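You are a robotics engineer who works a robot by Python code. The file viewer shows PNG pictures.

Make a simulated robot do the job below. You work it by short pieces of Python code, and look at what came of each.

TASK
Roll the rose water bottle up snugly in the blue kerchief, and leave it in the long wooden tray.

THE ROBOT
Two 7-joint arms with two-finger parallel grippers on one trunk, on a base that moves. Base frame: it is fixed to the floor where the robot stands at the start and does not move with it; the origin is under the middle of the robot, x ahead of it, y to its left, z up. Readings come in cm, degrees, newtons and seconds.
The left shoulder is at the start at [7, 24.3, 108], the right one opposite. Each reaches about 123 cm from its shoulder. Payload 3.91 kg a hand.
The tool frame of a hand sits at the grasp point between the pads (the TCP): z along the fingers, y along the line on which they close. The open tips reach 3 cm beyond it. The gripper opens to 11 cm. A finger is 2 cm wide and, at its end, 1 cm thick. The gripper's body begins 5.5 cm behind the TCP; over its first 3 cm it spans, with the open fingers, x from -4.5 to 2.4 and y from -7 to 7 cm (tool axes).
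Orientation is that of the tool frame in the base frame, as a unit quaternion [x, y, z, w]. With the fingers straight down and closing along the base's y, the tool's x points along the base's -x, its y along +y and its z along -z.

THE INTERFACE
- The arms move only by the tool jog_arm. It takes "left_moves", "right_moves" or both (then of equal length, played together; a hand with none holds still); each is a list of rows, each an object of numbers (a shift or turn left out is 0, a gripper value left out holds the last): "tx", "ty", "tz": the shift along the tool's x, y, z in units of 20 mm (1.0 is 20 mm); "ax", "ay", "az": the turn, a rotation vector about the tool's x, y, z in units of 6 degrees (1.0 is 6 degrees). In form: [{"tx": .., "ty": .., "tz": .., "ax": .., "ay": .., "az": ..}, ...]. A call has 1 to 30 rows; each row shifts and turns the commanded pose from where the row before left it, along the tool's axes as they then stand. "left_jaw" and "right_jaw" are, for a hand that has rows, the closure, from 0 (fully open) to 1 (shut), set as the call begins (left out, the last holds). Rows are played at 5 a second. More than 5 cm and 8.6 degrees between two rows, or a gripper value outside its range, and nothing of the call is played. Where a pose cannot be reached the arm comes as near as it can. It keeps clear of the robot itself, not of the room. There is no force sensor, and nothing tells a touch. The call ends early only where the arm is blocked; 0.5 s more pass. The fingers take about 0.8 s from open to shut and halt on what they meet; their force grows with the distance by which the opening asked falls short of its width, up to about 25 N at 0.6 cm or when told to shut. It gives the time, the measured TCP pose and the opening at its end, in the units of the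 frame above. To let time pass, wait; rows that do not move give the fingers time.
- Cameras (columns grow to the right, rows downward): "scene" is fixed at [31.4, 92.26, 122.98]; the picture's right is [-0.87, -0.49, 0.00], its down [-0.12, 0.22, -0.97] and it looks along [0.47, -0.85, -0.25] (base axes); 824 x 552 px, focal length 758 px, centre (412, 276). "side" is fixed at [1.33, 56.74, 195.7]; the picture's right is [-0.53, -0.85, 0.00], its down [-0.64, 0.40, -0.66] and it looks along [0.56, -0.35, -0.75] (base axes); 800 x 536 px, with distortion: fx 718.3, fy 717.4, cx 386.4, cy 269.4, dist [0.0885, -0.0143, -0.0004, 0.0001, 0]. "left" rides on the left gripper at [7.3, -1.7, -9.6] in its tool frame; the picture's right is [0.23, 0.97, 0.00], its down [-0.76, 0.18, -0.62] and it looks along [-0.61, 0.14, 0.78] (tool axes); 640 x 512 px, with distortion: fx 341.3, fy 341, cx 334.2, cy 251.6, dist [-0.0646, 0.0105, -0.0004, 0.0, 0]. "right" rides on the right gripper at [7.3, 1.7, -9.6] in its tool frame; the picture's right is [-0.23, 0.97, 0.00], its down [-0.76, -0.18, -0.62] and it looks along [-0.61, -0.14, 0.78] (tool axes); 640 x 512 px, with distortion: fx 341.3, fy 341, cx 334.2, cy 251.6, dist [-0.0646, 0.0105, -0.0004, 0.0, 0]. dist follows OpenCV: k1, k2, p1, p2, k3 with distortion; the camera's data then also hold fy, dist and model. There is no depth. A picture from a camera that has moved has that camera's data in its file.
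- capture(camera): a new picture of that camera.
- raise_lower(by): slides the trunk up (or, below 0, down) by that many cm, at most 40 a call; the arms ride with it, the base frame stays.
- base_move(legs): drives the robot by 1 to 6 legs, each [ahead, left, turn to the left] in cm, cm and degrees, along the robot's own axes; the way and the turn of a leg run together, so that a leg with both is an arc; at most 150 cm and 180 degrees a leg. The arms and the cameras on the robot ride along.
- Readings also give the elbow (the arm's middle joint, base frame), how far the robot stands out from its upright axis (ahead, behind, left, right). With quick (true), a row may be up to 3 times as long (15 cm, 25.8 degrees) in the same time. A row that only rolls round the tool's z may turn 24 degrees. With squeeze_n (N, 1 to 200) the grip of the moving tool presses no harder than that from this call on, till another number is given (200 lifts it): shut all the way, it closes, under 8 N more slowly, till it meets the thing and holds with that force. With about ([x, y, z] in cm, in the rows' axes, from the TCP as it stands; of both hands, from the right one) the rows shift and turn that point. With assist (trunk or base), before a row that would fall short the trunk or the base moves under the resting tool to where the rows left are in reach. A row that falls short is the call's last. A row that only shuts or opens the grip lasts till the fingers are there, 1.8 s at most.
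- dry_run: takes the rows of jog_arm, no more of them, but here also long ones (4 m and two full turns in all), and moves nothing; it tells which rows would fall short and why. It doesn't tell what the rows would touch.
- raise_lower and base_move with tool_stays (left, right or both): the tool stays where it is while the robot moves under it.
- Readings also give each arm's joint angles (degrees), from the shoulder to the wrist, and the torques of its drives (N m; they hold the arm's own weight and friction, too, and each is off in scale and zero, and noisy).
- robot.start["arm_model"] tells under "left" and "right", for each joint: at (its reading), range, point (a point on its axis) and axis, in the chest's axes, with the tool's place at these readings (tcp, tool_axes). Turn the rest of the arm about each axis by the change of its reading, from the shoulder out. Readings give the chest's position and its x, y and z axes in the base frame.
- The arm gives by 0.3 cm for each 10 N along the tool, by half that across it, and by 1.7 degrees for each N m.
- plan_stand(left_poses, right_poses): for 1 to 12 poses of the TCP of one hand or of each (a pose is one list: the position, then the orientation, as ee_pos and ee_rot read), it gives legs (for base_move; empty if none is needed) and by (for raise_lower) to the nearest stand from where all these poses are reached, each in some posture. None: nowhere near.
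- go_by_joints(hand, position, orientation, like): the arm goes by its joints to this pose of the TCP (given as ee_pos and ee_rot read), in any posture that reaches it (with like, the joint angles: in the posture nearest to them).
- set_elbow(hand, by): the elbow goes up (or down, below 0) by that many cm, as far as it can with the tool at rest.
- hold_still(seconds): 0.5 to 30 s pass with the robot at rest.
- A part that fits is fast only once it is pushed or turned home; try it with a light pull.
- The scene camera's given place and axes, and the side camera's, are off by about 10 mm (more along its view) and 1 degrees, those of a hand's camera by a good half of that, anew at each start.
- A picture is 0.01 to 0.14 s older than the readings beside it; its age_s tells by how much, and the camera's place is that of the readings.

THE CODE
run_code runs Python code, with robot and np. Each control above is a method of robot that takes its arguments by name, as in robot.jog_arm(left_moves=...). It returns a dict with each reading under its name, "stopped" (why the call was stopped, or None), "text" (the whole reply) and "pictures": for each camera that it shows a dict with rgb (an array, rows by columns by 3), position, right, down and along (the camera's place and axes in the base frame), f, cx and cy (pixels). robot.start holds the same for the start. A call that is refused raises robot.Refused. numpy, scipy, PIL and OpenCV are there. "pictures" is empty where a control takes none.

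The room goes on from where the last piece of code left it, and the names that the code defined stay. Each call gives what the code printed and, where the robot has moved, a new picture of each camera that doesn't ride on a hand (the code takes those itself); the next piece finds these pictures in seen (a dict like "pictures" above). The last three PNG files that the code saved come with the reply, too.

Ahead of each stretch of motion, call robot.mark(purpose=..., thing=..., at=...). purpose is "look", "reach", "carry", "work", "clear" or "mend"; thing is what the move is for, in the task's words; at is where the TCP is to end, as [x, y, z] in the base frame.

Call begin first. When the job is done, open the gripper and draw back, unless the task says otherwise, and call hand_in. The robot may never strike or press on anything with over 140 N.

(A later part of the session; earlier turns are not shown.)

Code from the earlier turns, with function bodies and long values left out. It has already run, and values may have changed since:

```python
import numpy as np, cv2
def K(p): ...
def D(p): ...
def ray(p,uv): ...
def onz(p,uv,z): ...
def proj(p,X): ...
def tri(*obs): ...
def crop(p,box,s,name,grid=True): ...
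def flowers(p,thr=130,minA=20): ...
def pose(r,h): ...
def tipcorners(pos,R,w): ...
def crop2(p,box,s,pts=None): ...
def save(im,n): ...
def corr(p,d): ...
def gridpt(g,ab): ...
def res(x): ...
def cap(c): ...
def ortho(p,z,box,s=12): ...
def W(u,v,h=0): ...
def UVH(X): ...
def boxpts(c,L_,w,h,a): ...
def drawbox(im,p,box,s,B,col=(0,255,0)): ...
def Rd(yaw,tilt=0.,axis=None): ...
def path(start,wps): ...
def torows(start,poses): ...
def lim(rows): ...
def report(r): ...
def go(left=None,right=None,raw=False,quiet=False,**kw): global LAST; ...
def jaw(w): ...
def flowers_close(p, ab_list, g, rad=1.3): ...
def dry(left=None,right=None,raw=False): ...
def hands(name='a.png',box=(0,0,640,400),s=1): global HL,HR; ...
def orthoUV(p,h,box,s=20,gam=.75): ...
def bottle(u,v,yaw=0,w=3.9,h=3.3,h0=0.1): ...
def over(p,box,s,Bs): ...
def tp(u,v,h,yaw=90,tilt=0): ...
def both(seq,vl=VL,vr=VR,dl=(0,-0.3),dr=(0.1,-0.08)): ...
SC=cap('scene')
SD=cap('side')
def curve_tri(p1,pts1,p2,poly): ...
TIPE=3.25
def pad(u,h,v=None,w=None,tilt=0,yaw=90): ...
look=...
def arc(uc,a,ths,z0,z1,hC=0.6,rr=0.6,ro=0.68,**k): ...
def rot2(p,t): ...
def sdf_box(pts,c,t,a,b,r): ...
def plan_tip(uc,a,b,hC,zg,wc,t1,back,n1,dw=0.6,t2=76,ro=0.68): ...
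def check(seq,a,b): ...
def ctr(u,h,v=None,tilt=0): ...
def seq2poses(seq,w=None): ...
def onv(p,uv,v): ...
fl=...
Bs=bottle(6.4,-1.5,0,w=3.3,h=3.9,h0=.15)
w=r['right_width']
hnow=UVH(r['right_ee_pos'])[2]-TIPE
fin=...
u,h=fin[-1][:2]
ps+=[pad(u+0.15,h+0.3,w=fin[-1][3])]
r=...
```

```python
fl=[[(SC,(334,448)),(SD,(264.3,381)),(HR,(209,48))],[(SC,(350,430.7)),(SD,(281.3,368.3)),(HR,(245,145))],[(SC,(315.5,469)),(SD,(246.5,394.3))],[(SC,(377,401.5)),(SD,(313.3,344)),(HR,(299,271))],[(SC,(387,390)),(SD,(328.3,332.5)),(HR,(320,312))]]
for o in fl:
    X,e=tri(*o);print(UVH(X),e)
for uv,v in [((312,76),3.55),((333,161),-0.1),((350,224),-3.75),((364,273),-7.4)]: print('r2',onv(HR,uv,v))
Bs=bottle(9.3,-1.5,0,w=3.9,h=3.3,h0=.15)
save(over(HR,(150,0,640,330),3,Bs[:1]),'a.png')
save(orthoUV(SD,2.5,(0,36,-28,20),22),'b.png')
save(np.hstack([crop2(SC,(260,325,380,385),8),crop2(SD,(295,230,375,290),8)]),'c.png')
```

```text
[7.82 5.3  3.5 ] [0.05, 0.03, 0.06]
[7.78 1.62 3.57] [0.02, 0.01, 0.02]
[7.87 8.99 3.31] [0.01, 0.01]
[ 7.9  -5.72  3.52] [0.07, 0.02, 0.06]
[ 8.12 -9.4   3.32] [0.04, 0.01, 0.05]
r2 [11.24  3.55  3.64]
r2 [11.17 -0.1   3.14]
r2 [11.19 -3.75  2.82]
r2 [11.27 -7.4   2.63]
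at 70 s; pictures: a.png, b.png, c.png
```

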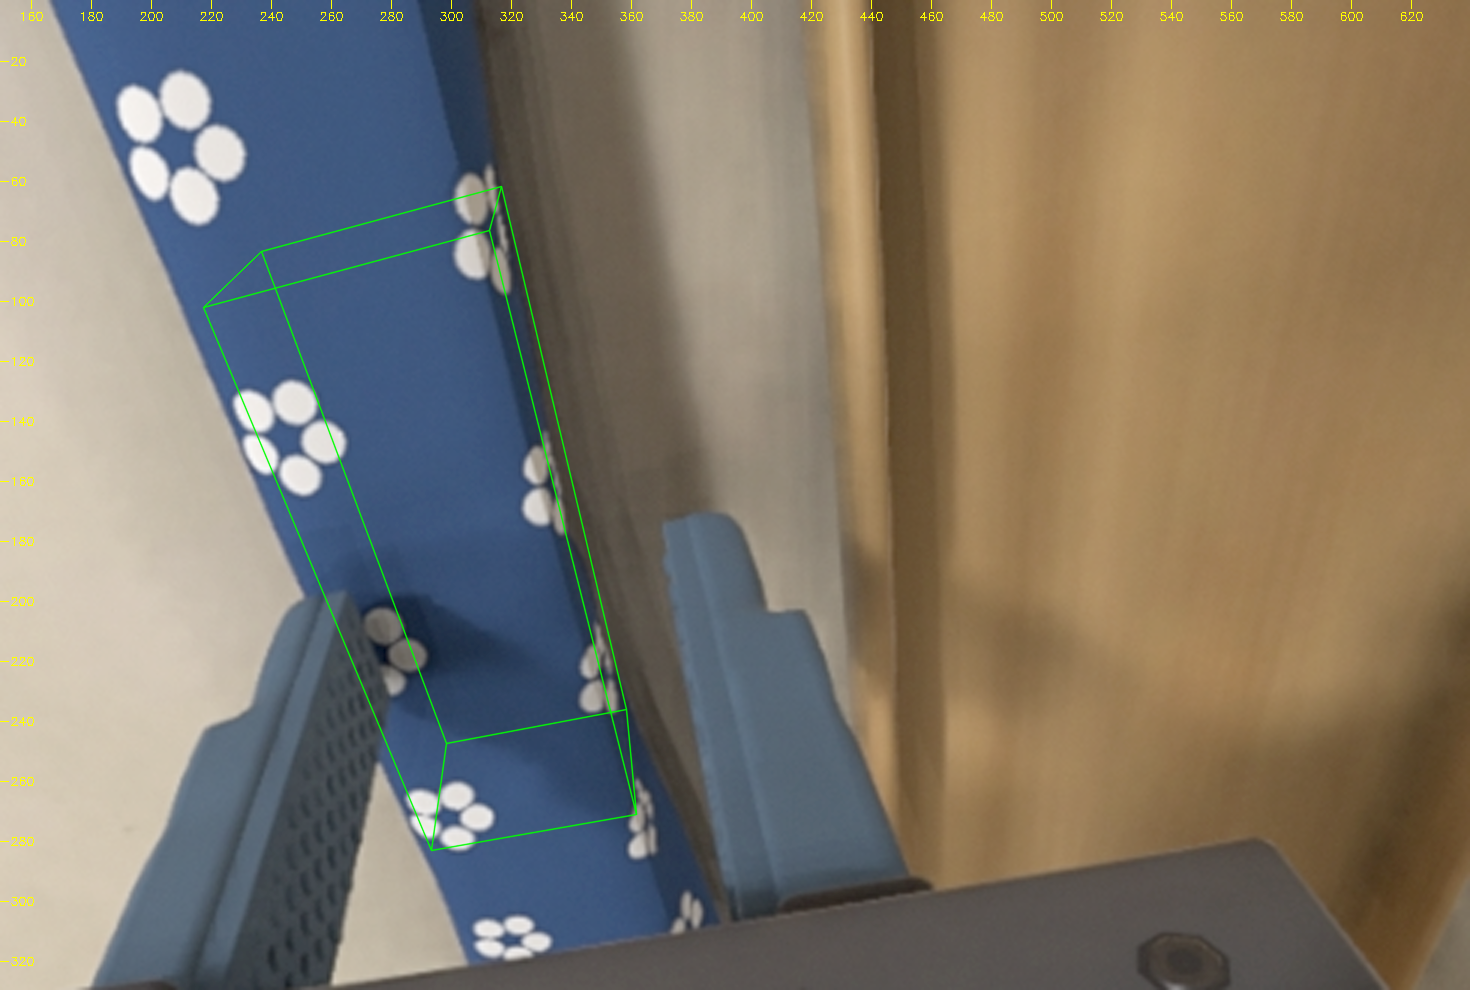

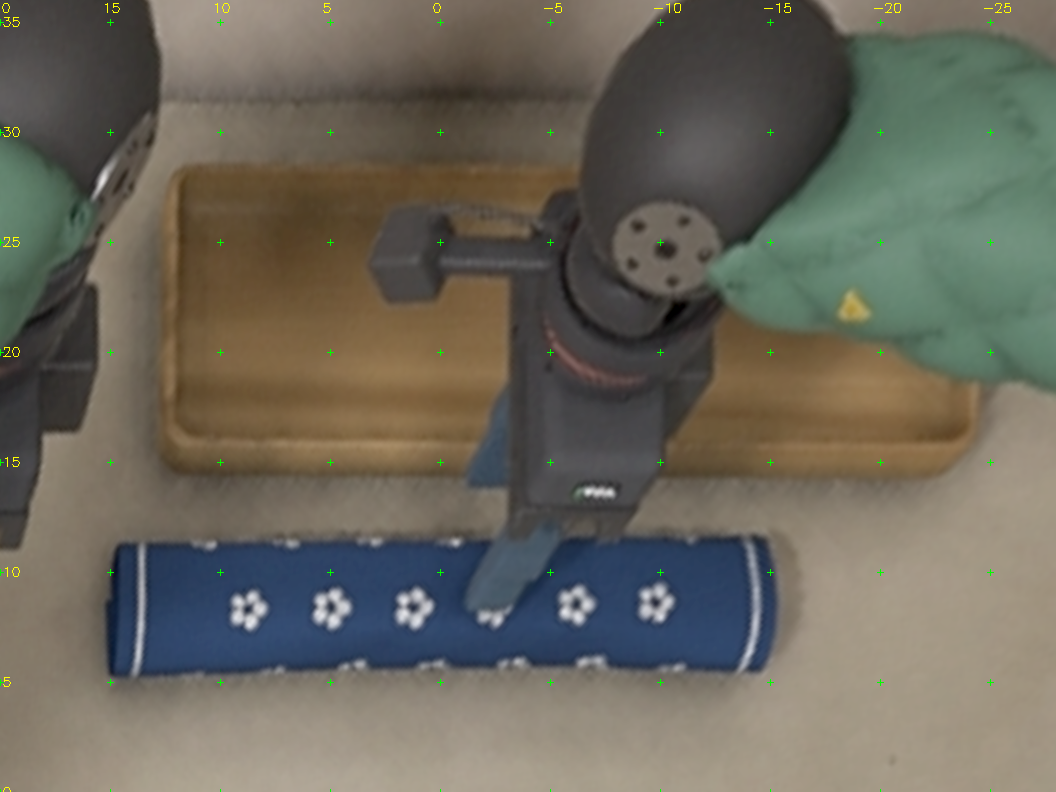

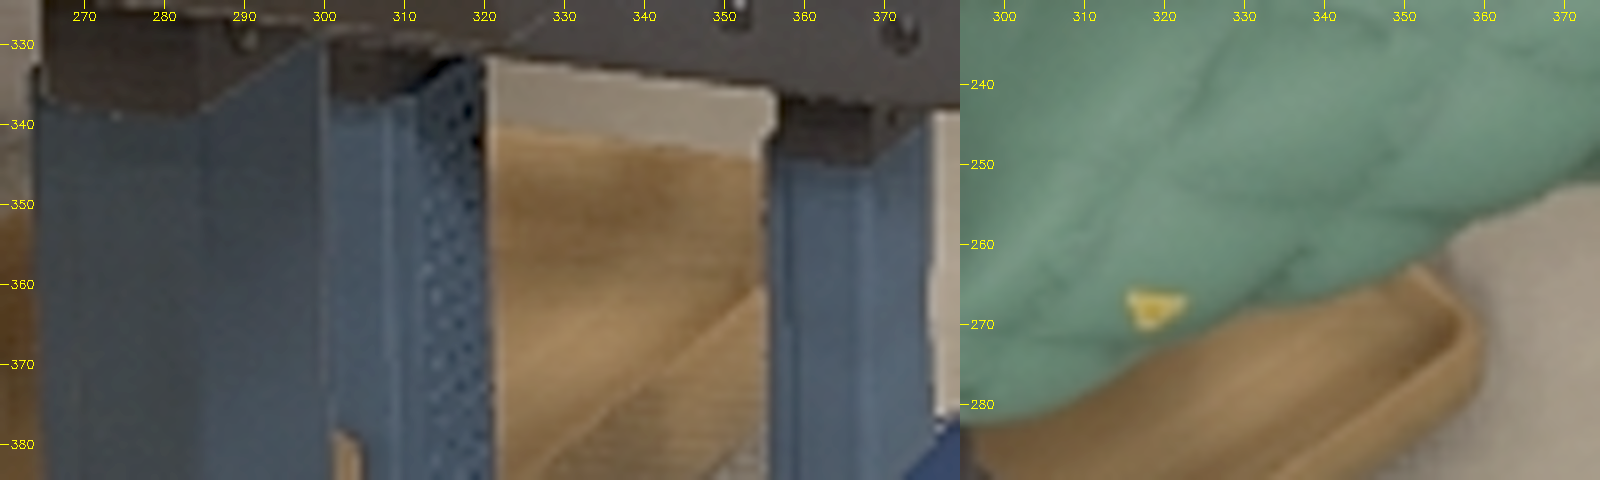

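```python
HOFF=-0.15
robot.mark(purpose='reach',thing='rolled-up rose water bottle',at=list(map(float,ctr(9.05,0.7)[0])))
r=go(right=[(2,*ctr(9.2,4.3)),(6,*ctr(9.05,0.7))],right_jaw=jaw(6.4),quiet=True)
r=go(right=[(1,*ctr(9.05,0.7))],right_jaw=1.0,squeeze_n=13)
w=r['right_width'];HG=UVH(r['right_ee_pos'])[2];print(w,HG)
if 3.8<w<4.5:
    robot.mark(purpose='carry',thing='rolled-up rose water bottle into the long wooden tray',at=list(map(float,ctr(21.8,1.3,-7.1)[0])))
    wp=[(4,*ctr(9.8,4.6,-1.5)),(9,*ctr(16.5,7.6,-4.4)),(15,*ctr(24.0,6.2,-7.1))]
    if dry(right=wp): r=go(right=wp)
look(box=(80,280,420,552),sbox=(160,220,400,420))
```

```text
left uvh [ 3.92 24.93 17.2 ] err [-0.08 -0.07  0.2 ] rot err 0.18 w 1.98 q [-17.3, 108.0, 23.0, 110.8, 107.3, -88.1, -52.1] elb [15.74, 75.04, 124.52]
right uvh [ 9.05 -1.28  4.  ] err [-0.08 -0.08  0.2 ] rot err 0.36 w 4.07 q [102.9, -4.4, -103.3, 78.1, -74.5, 78.6, -21.2] elb [59.33, -16.46, 119.14]
t 73.3 stopped None chest [0.98, 0.7, 108.07]
4.07 4.0
every row is in reach [(np.float64(1.88), np.float64(0.0))]
left uvh [ 3.94 24.92 17.19] err [-0.06 -0.08  0.19] rot err 0.18 w 1.98 q [-17.1, 108.0, 23.0, 110.8, 107.3, -88.3, -52.0] elb [15.67, 75.17, 124.46]
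right uvh [23.95 -7.17  9.38] err [-0.13 -0.07  0.08] rot err 0.43 w 4.07 q [101.9, -8.4, -101.8, 52.5, -72.5, 86.2, -41.6] elb [59.12, -12.89, 118.13]
t 76.6 stopped None chest [1.08, 0.71, 107.9]
at 77 s; pictures: scene, side, a.png, b.png, c.png
```

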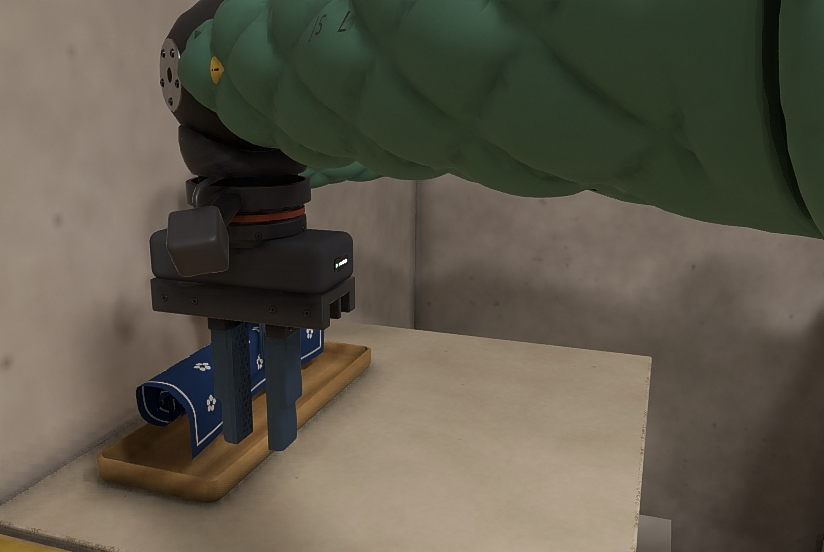

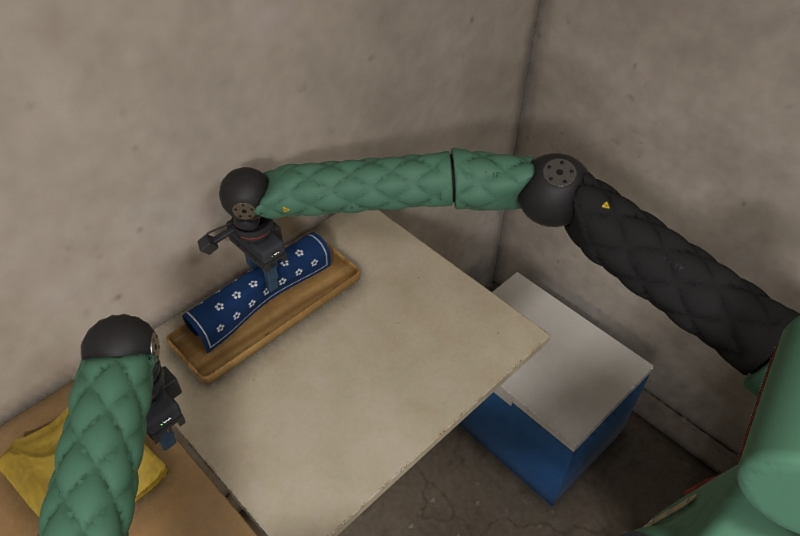

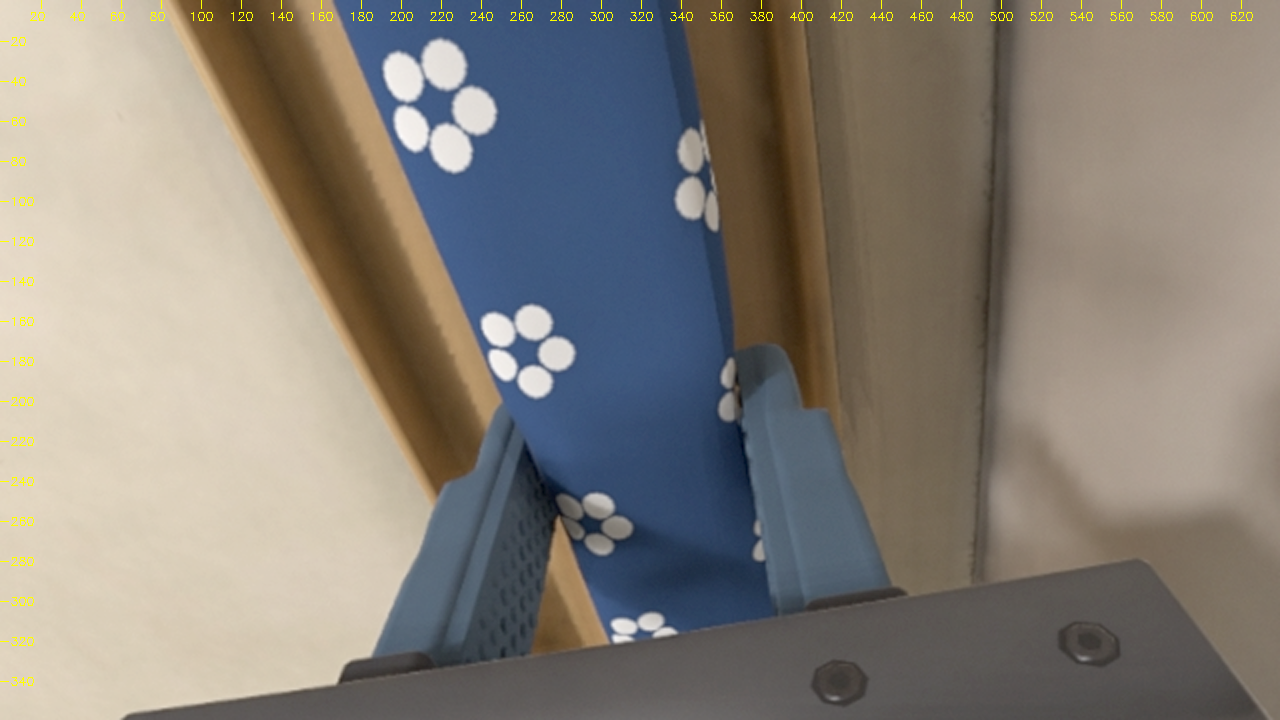

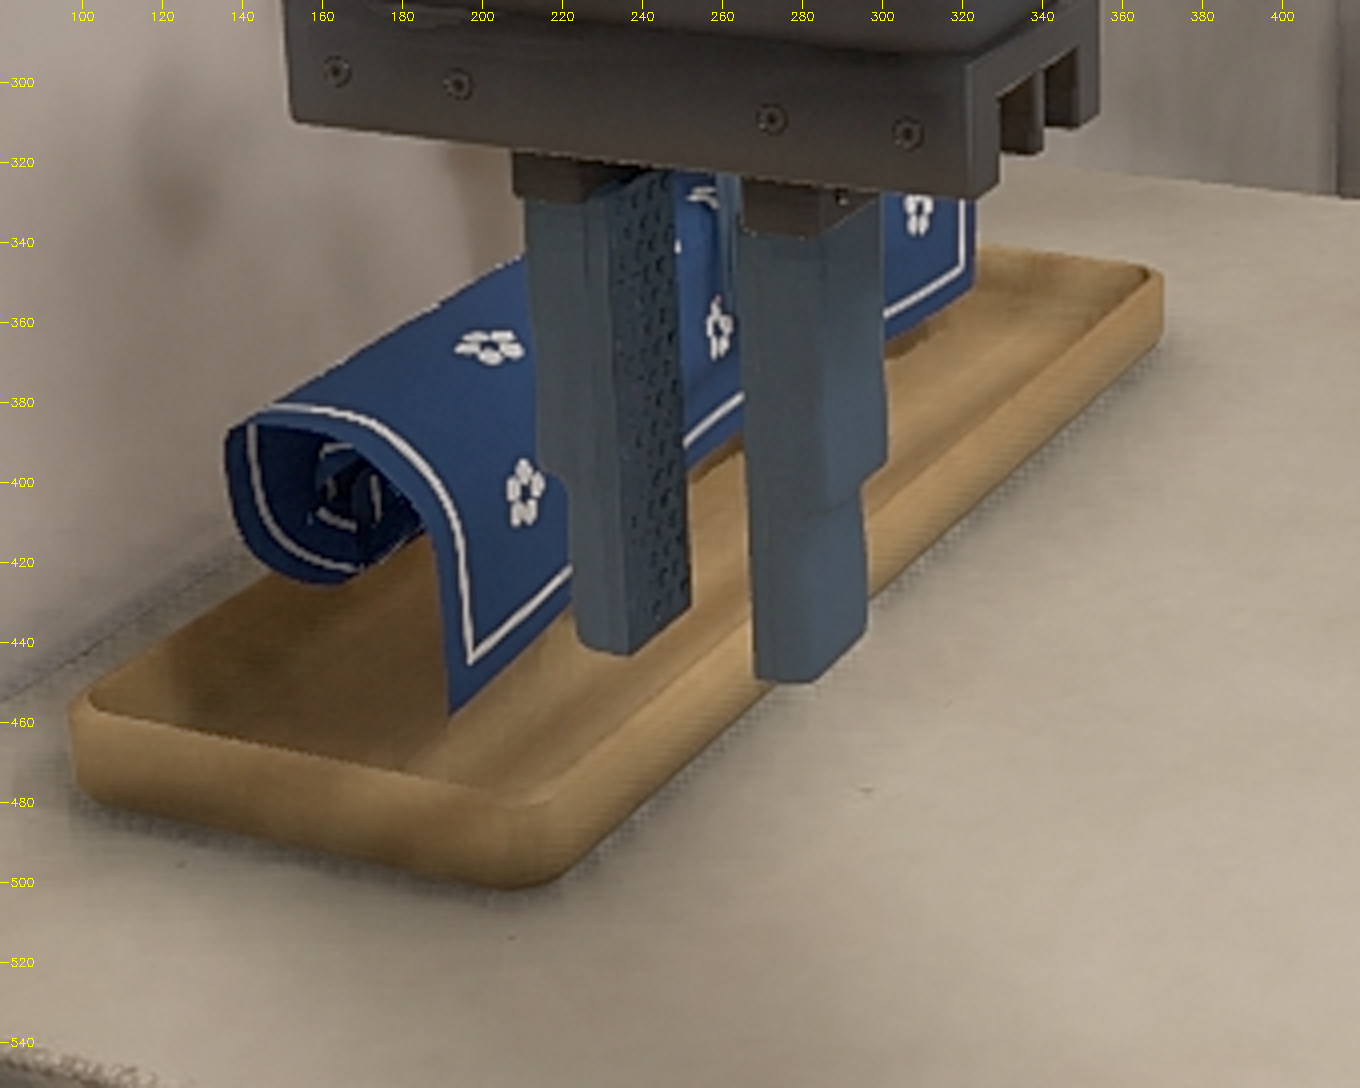

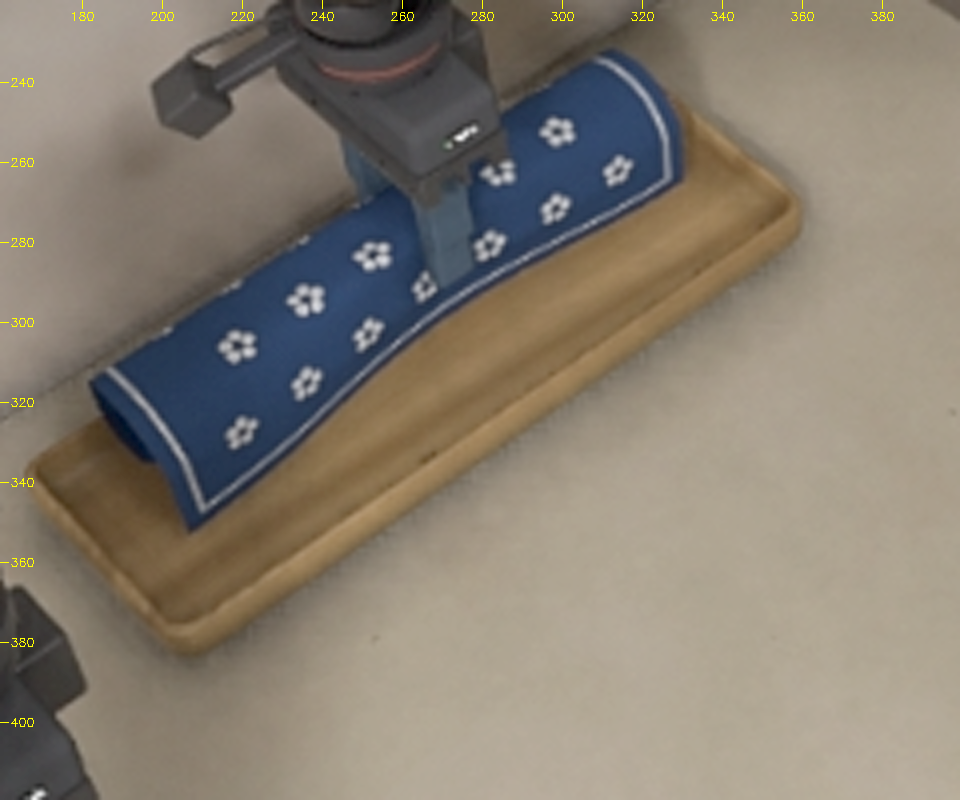

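```python
for o in [[(SC,(191.5,458)),(SD,(207,352.5))],[(SC,(197,444.5)),(SD,(210,347))],[(SC,(320,346.5)),(SD,(326.5,264))],[(SC,(323,351)),(SD,(330,264.5))],[(SC,(210.5,402.5)),(SD,(219.7,327.5))],[(SC,(259,362)),(SD,(265.7,291))],[(SC,(309,332)),(SD,(314,262))],[(SC,(137,387)),(SD,(182,315))]]:
    X,e=tri(*o);print(UVH(X),e)
poly=[(210,347),(232,330),(252,311),(262,302),(275,293),(290,284.5),(305,276),(326.5,264)]
curve_tri(SC,[(222,422),(251,390),(258,384),(264,379),(302,358)],SD,poly)
print(onv(SC,(160,425),8.9))
```

```text
[20.78  8.47  1.81] [0.02, 0.02]
[20.67  7.68  2.83] [0.01, 0.01]
[ 21.22 -20.2    3.19] [0.03, 0.03]
[ 21.26 -21.11   2.28] [0.06, 0.06]
[20.83  4.87  5.87] [0.02, 0.02]
[21.85 -6.12  5.98] [0.01, 0.01]
[ 21.23 -17.26   6.03] [0.01, 0.01]
[25.97  8.76  8.23] [0.05, 0.05]
(222, 422) [20.87  3.08  3.05] [0.0, 0.0] [230.46 331.19]
(251, 390) [22.5  -5.31  2.91] [0.0, 0.0] [262.23 301.84]
(258, 384) [22.38 -6.64  3.12] [0.0, 0.0] [268.16 297.74]
(264, 379) [22.3  -7.84  3.27] [0.0, 0.0] [273.4  294.11]
(302, 358) [ 21.92 -16.56   2.8 ] [0.0, 0.0] [310.28 273.05]
[23.69  8.9   4.87]
at 77 s; pictures: none, as the robot has not moved
```

```python
HOFF=-0.12
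wp=[(3,*ctr(25.7,5.7,-7.1)),(5,*ctr(25.1,5.0,-7.1)),(8,*ctr(23.4,4.1,-7.1)),(11,*ctr(22.1,2.8,-7.1)),(15,*ctr(21.4,1.35,-7.1))]
if dry(right=wp):
    r=go(right=wp);print(r['right_joint torques'])
look(box=(80,280,420,552),sbox=(160,220,400,420))
```

```text
every row is in reach [(np.float64(0.84), np.float64(0.0))]
left uvh [ 3.94 24.92 17.19] err [-0.06 -0.08  0.19] rot err 0.18 w 1.98 q [-17.3, 107.9, 22.9, 110.9, 107.2, -88.1, -52.0] elb [15.41, 75.49, 124.13]
right uvh [21.36 -7.17  4.62] err [-0.12 -0.07  0.14] rot err 0.38 w 4.07 q [100.3, -6.1, -103.8, 59.5, -73.7, 82.1, -37.4] elb [59.75, -14.99, 116.91]
t 80.3 stopped None chest [1.01, 0.63, 108.23]
[56.23, 3.34, 14.09, -1.29, 0.5, 0.71, 0.13]
at 80 s; pictures: scene, side, a.png, b.png, c.png
```

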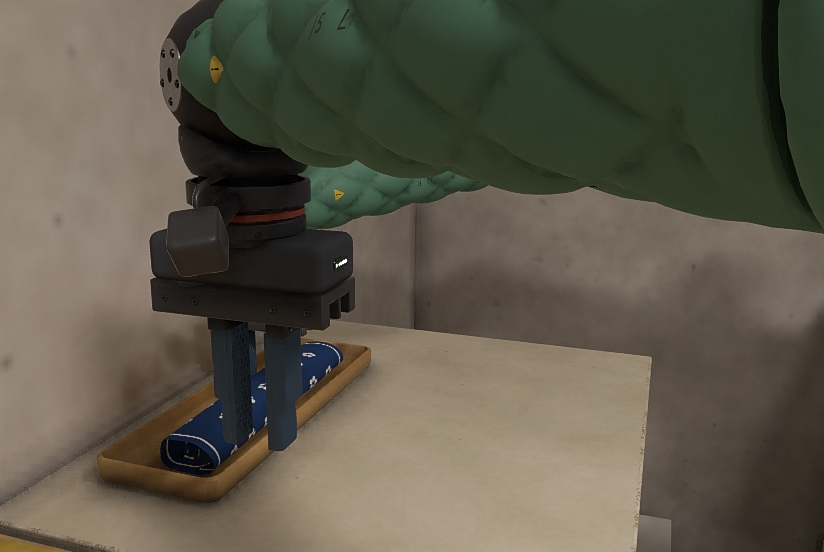

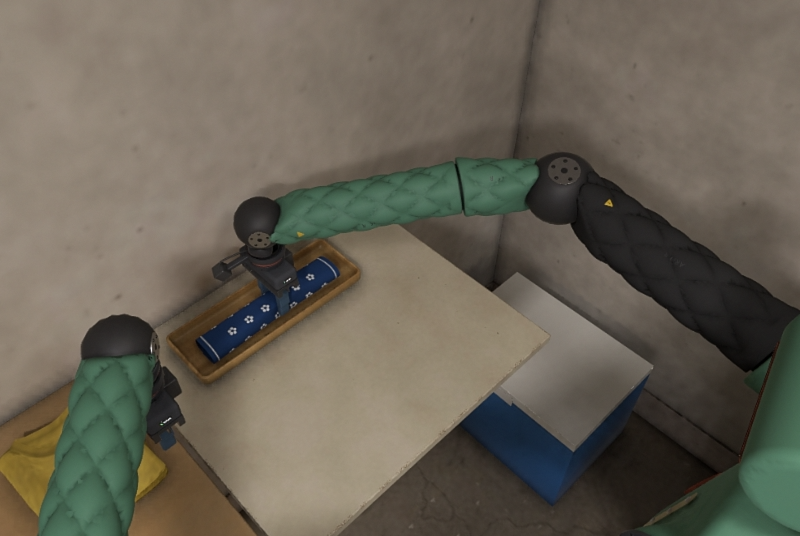

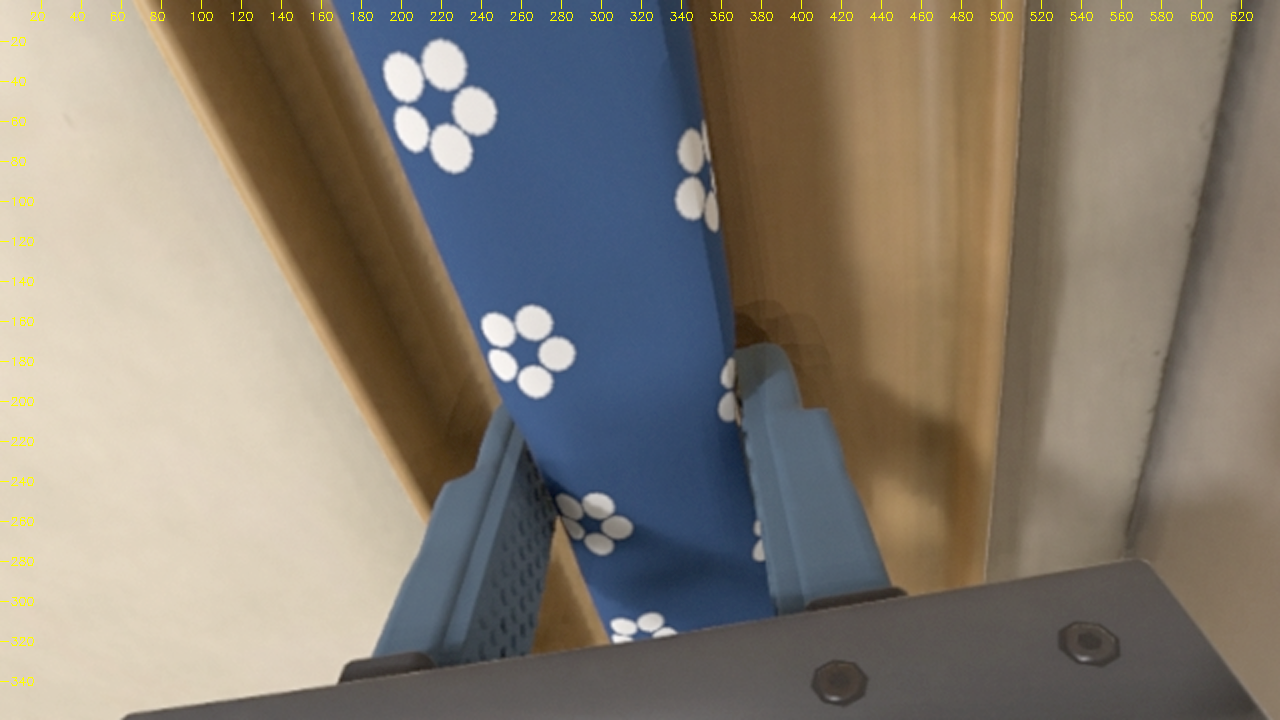

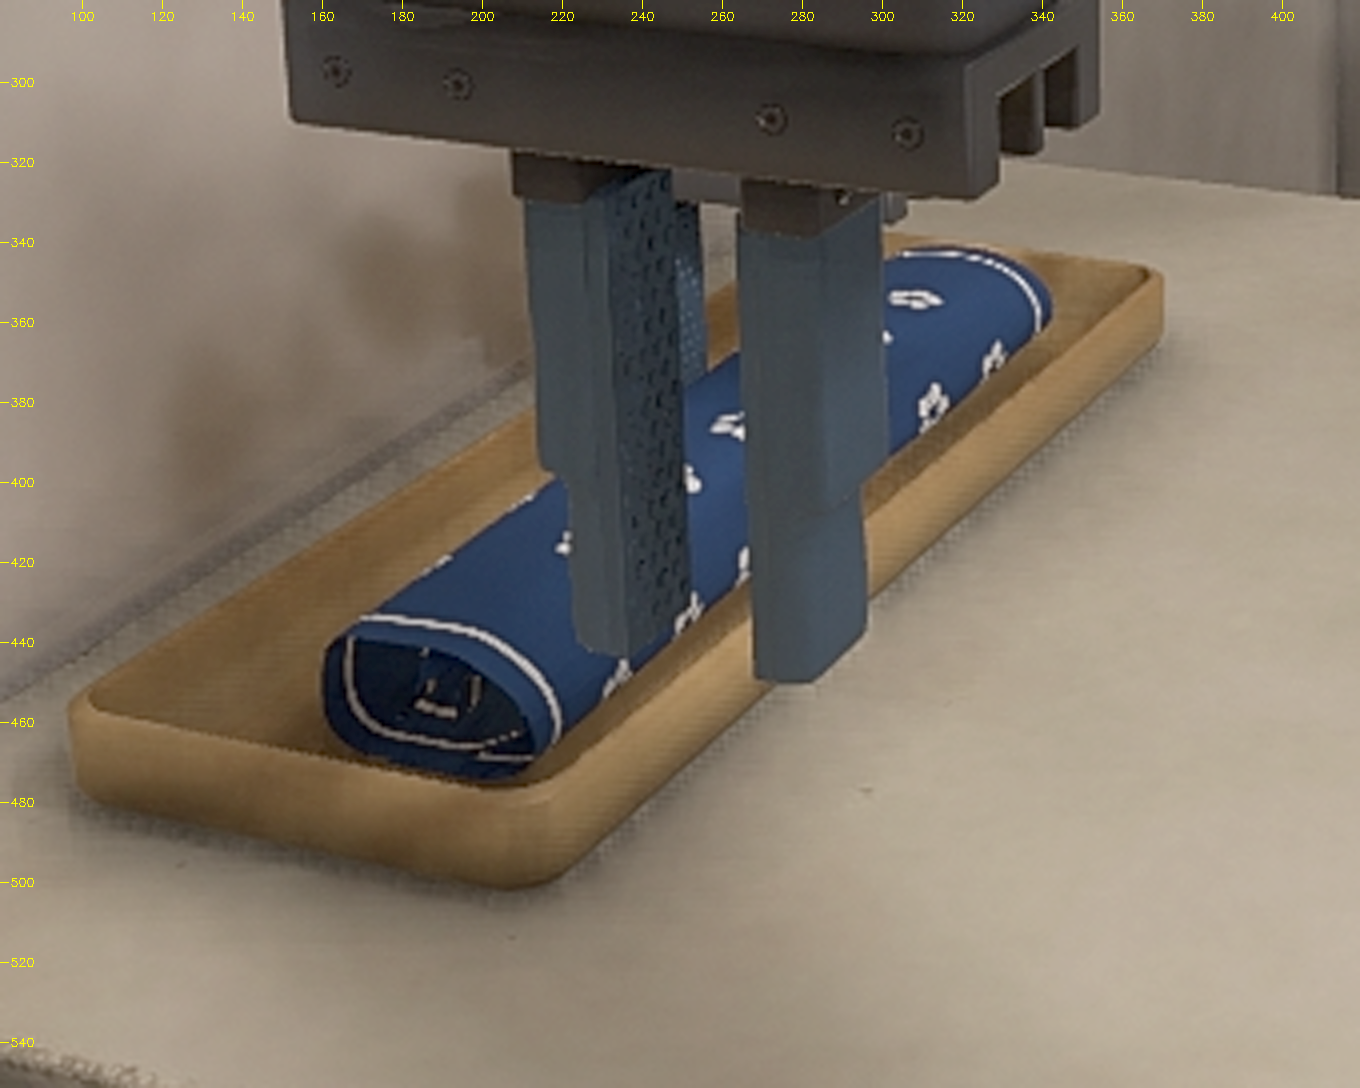

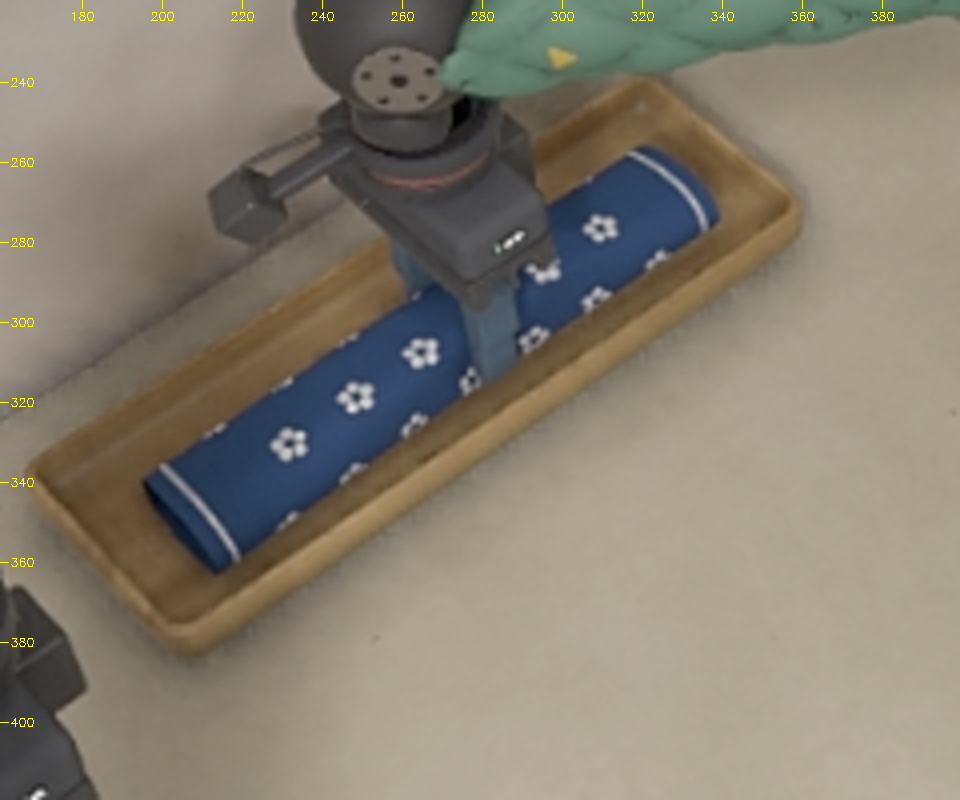

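```python
r=go(right=[(1,*ctr(21.35,1.15,-7.1))]);print(r['right_joint torques'])
robot.mark(purpose='clear',thing='rolled-up rose water bottle in the long wooden tray',at=list(map(float,ctr(8,18,-15)[0])))
r=go(right=[(1,*ctr(21.35,1.15,-7.1))],right_jaw=jaw(5.7),quiet=True)
wp=[(4,*ctr(21.3,6.5,-7.1)),(8,*ctr(17,13,-9.5)),(14,*ctr(8,18,-15))]
r=go(right=wp)
look(box=(80,280,420,552),sbox=(160,220,400,420))
```

```text
left uvh [ 3.93 24.92 17.19] err [-0.07 -0.08  0.19] rot err 0.18 w 1.98 q [-17.3, 107.9, 22.9, 110.9, 107.2, -88.1, -52.0] elb [15.41, 75.49, 124.13]
right uvh [21.33 -7.15  4.57] err [-0.1  -0.05  0.29] rot err 0.36 w 4.07 q [100.2, -6.1, -103.8, 59.6, -73.7, 82.1, -37.3] elb [59.75, -14.99, 116.91]
t 80.8 stopped None chest [1.0, 0.63, 108.23]
[54.36, 3.78, 12.69, 0.67, 0.48, 0.49, 0.16]
left uvh [ 3.94 24.92 17.19] err [-0.06 -0.08  0.19] rot err 0.18 w 1.98 q [-17.3, 107.9, 22.9, 110.6, 107.3, -88.2, -52.2] elb [15.7, 75.08, 124.3]
right uvh [  8.09 -14.98  21.49] err [0.01 0.02 0.36] rot err 0.36 w 5.68 q [112.6, 9.6, -97.7, 86.3, -67.8, 87.6, -26.0] elb [56.7, -29.74, 128.56]
t 84.6 stopped None chest [0.89, 0.49, 107.92]
at 85 s; pictures: scene, side, a.png, b.png, c.png
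```

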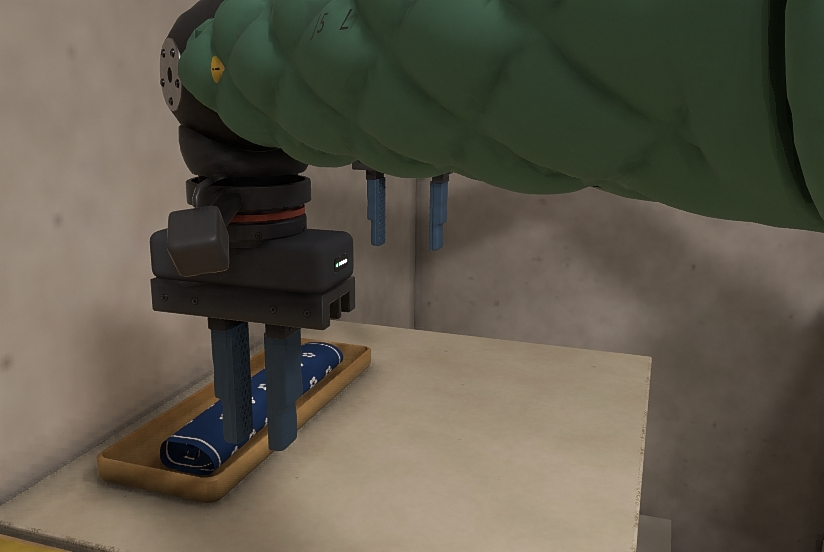

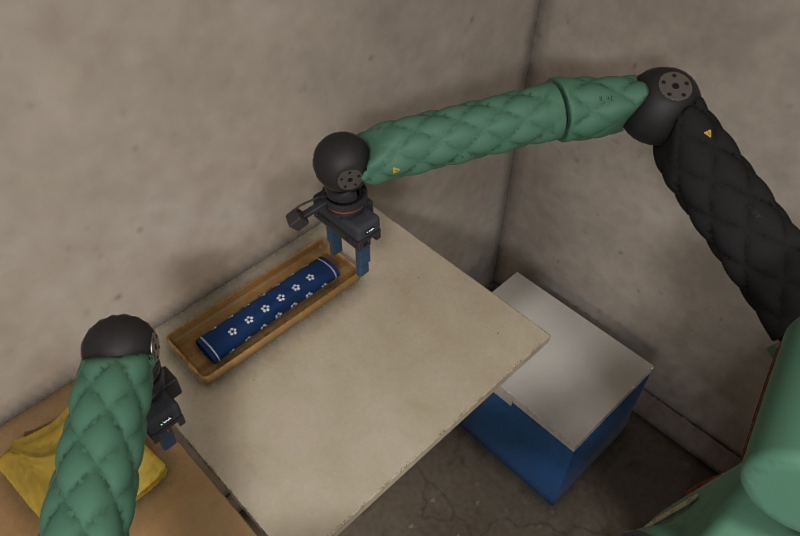

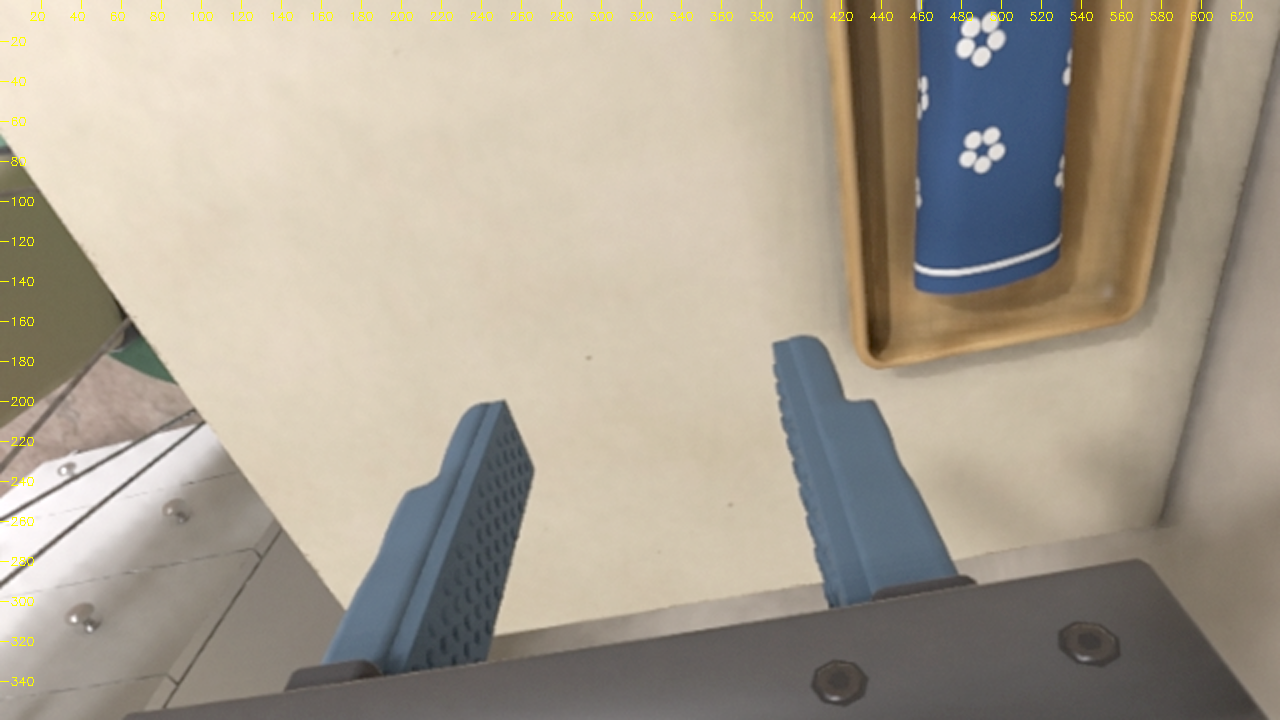

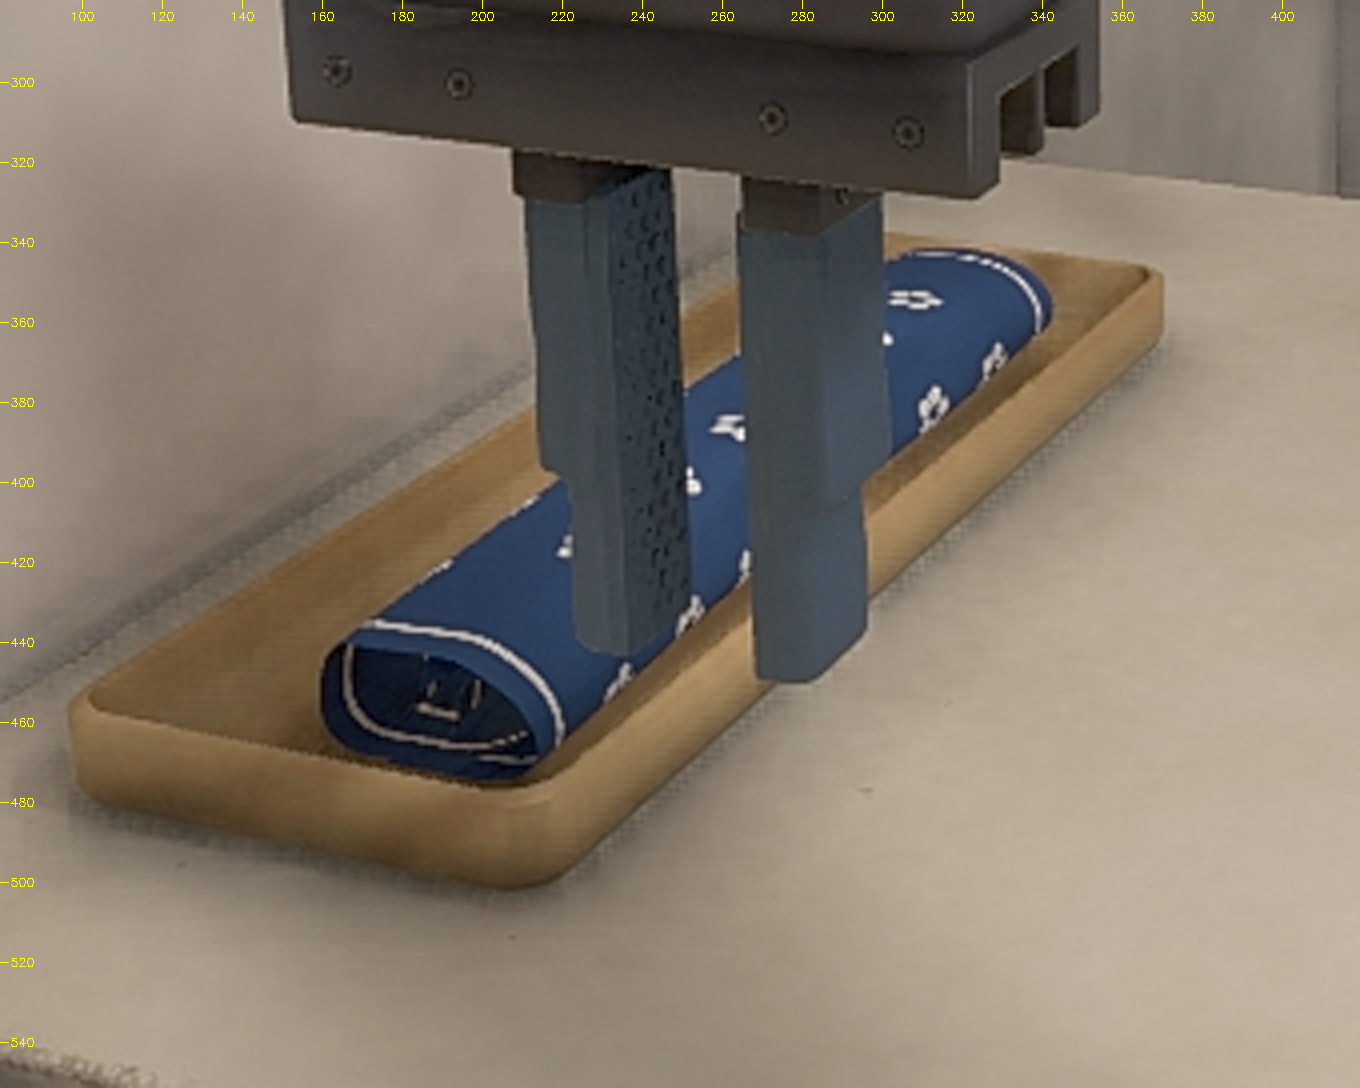

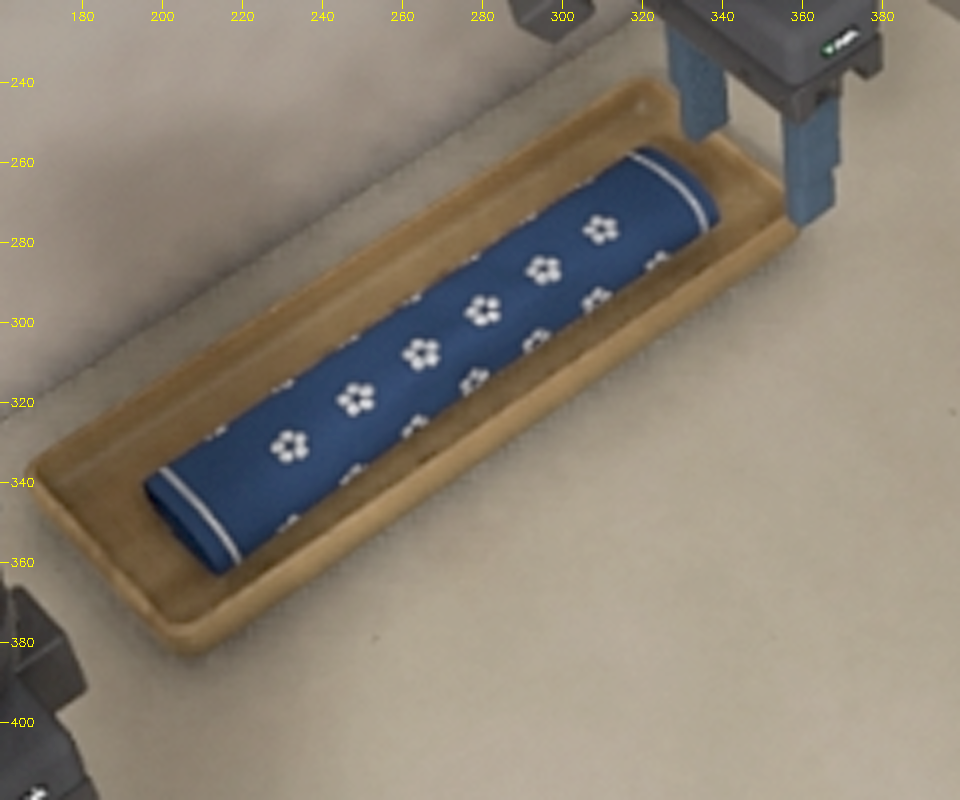

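```python
before=SD['rgb'].copy()
robot.mark(purpose='clear',thing='both hands away from the long wooden tray',at=list(map(float,ctr(3,21,-18)[0])))
r=go(right=[(6,*ctr(3,21,-18))],left=[(6,W(1,26,21),Rd(90))],left_jaw=0.0,right_jaw=0.0)
SD=cap('side');SC=cap('scene')
save(np.hstack([crop2(before,(160,230,370,390),4),crop2(SD,(160,230,370,390),4)]),'a.png')
save(crop2(SC,(80,310,400,520),4),'b.png')
```

```text
left uvh [ 0.88 26.08 21.34] err [-0.12  0.08  0.34] rot err 0.22 w 10.98 q [-9.9, 104.4, 22.4, 112.5, 107.4, -95.1, -51.5] elb [13.02, 76.34, 122.34]
right uvh [  2.83 -18.14  24.34] err [-0.25 -0.14  0.21] rot err 0.34 w 10.99 q [115.4, 14.8, -96.5, 94.5, -65.9, 88.2, -22.8] elb [55.03, -34.46, 130.57]
t 86.3 stopped None chest [0.95, 0.4, 108.0]
Traceback (most recent call last):
  File "code49", line 6, in <module>
    save(np.hstack([crop2(before,(160,230,370,390),4),crop2(SD,(160,230,370,390),4)]),'a.png')
                    ~~~~~^^^^^^^^^^^^^^^^^^^^^^^^^^^^
  File "code4", line 13, in crop2
    im=cv2.resize(p['rgb'][y0:y1,x0:x1],None,fx=s,fy=s,interpolation=cv2.INTER_CUBIC).copy()
                  ~^^^^^^^
IndexError: only integers, slices (`:`), ellipsis (`...`), numpy.newaxis (`None`) and integer or boolean arrays are valid indices
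at 86 s; pictures: scene, side
```

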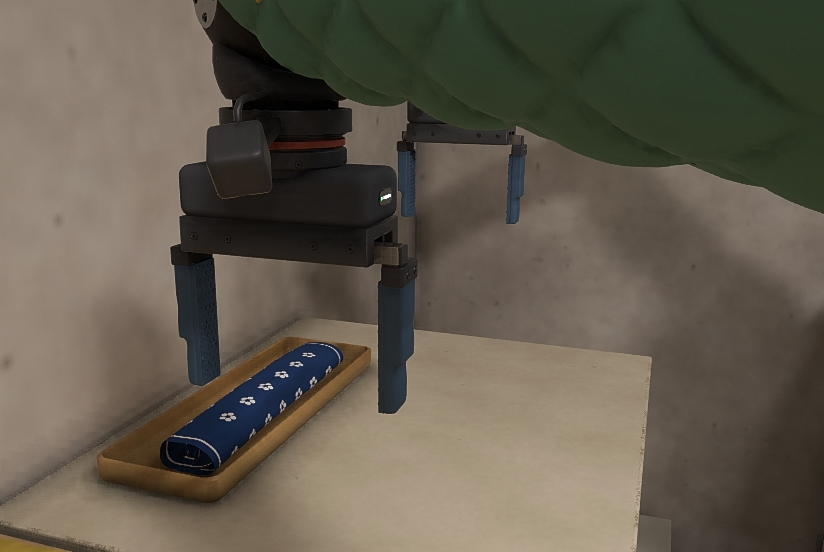

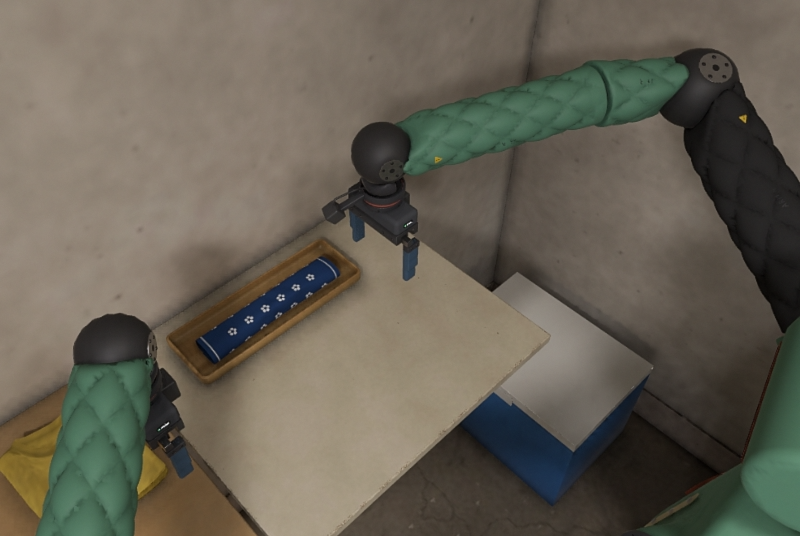

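Request:
hand_in()

```text
Handed in.
```

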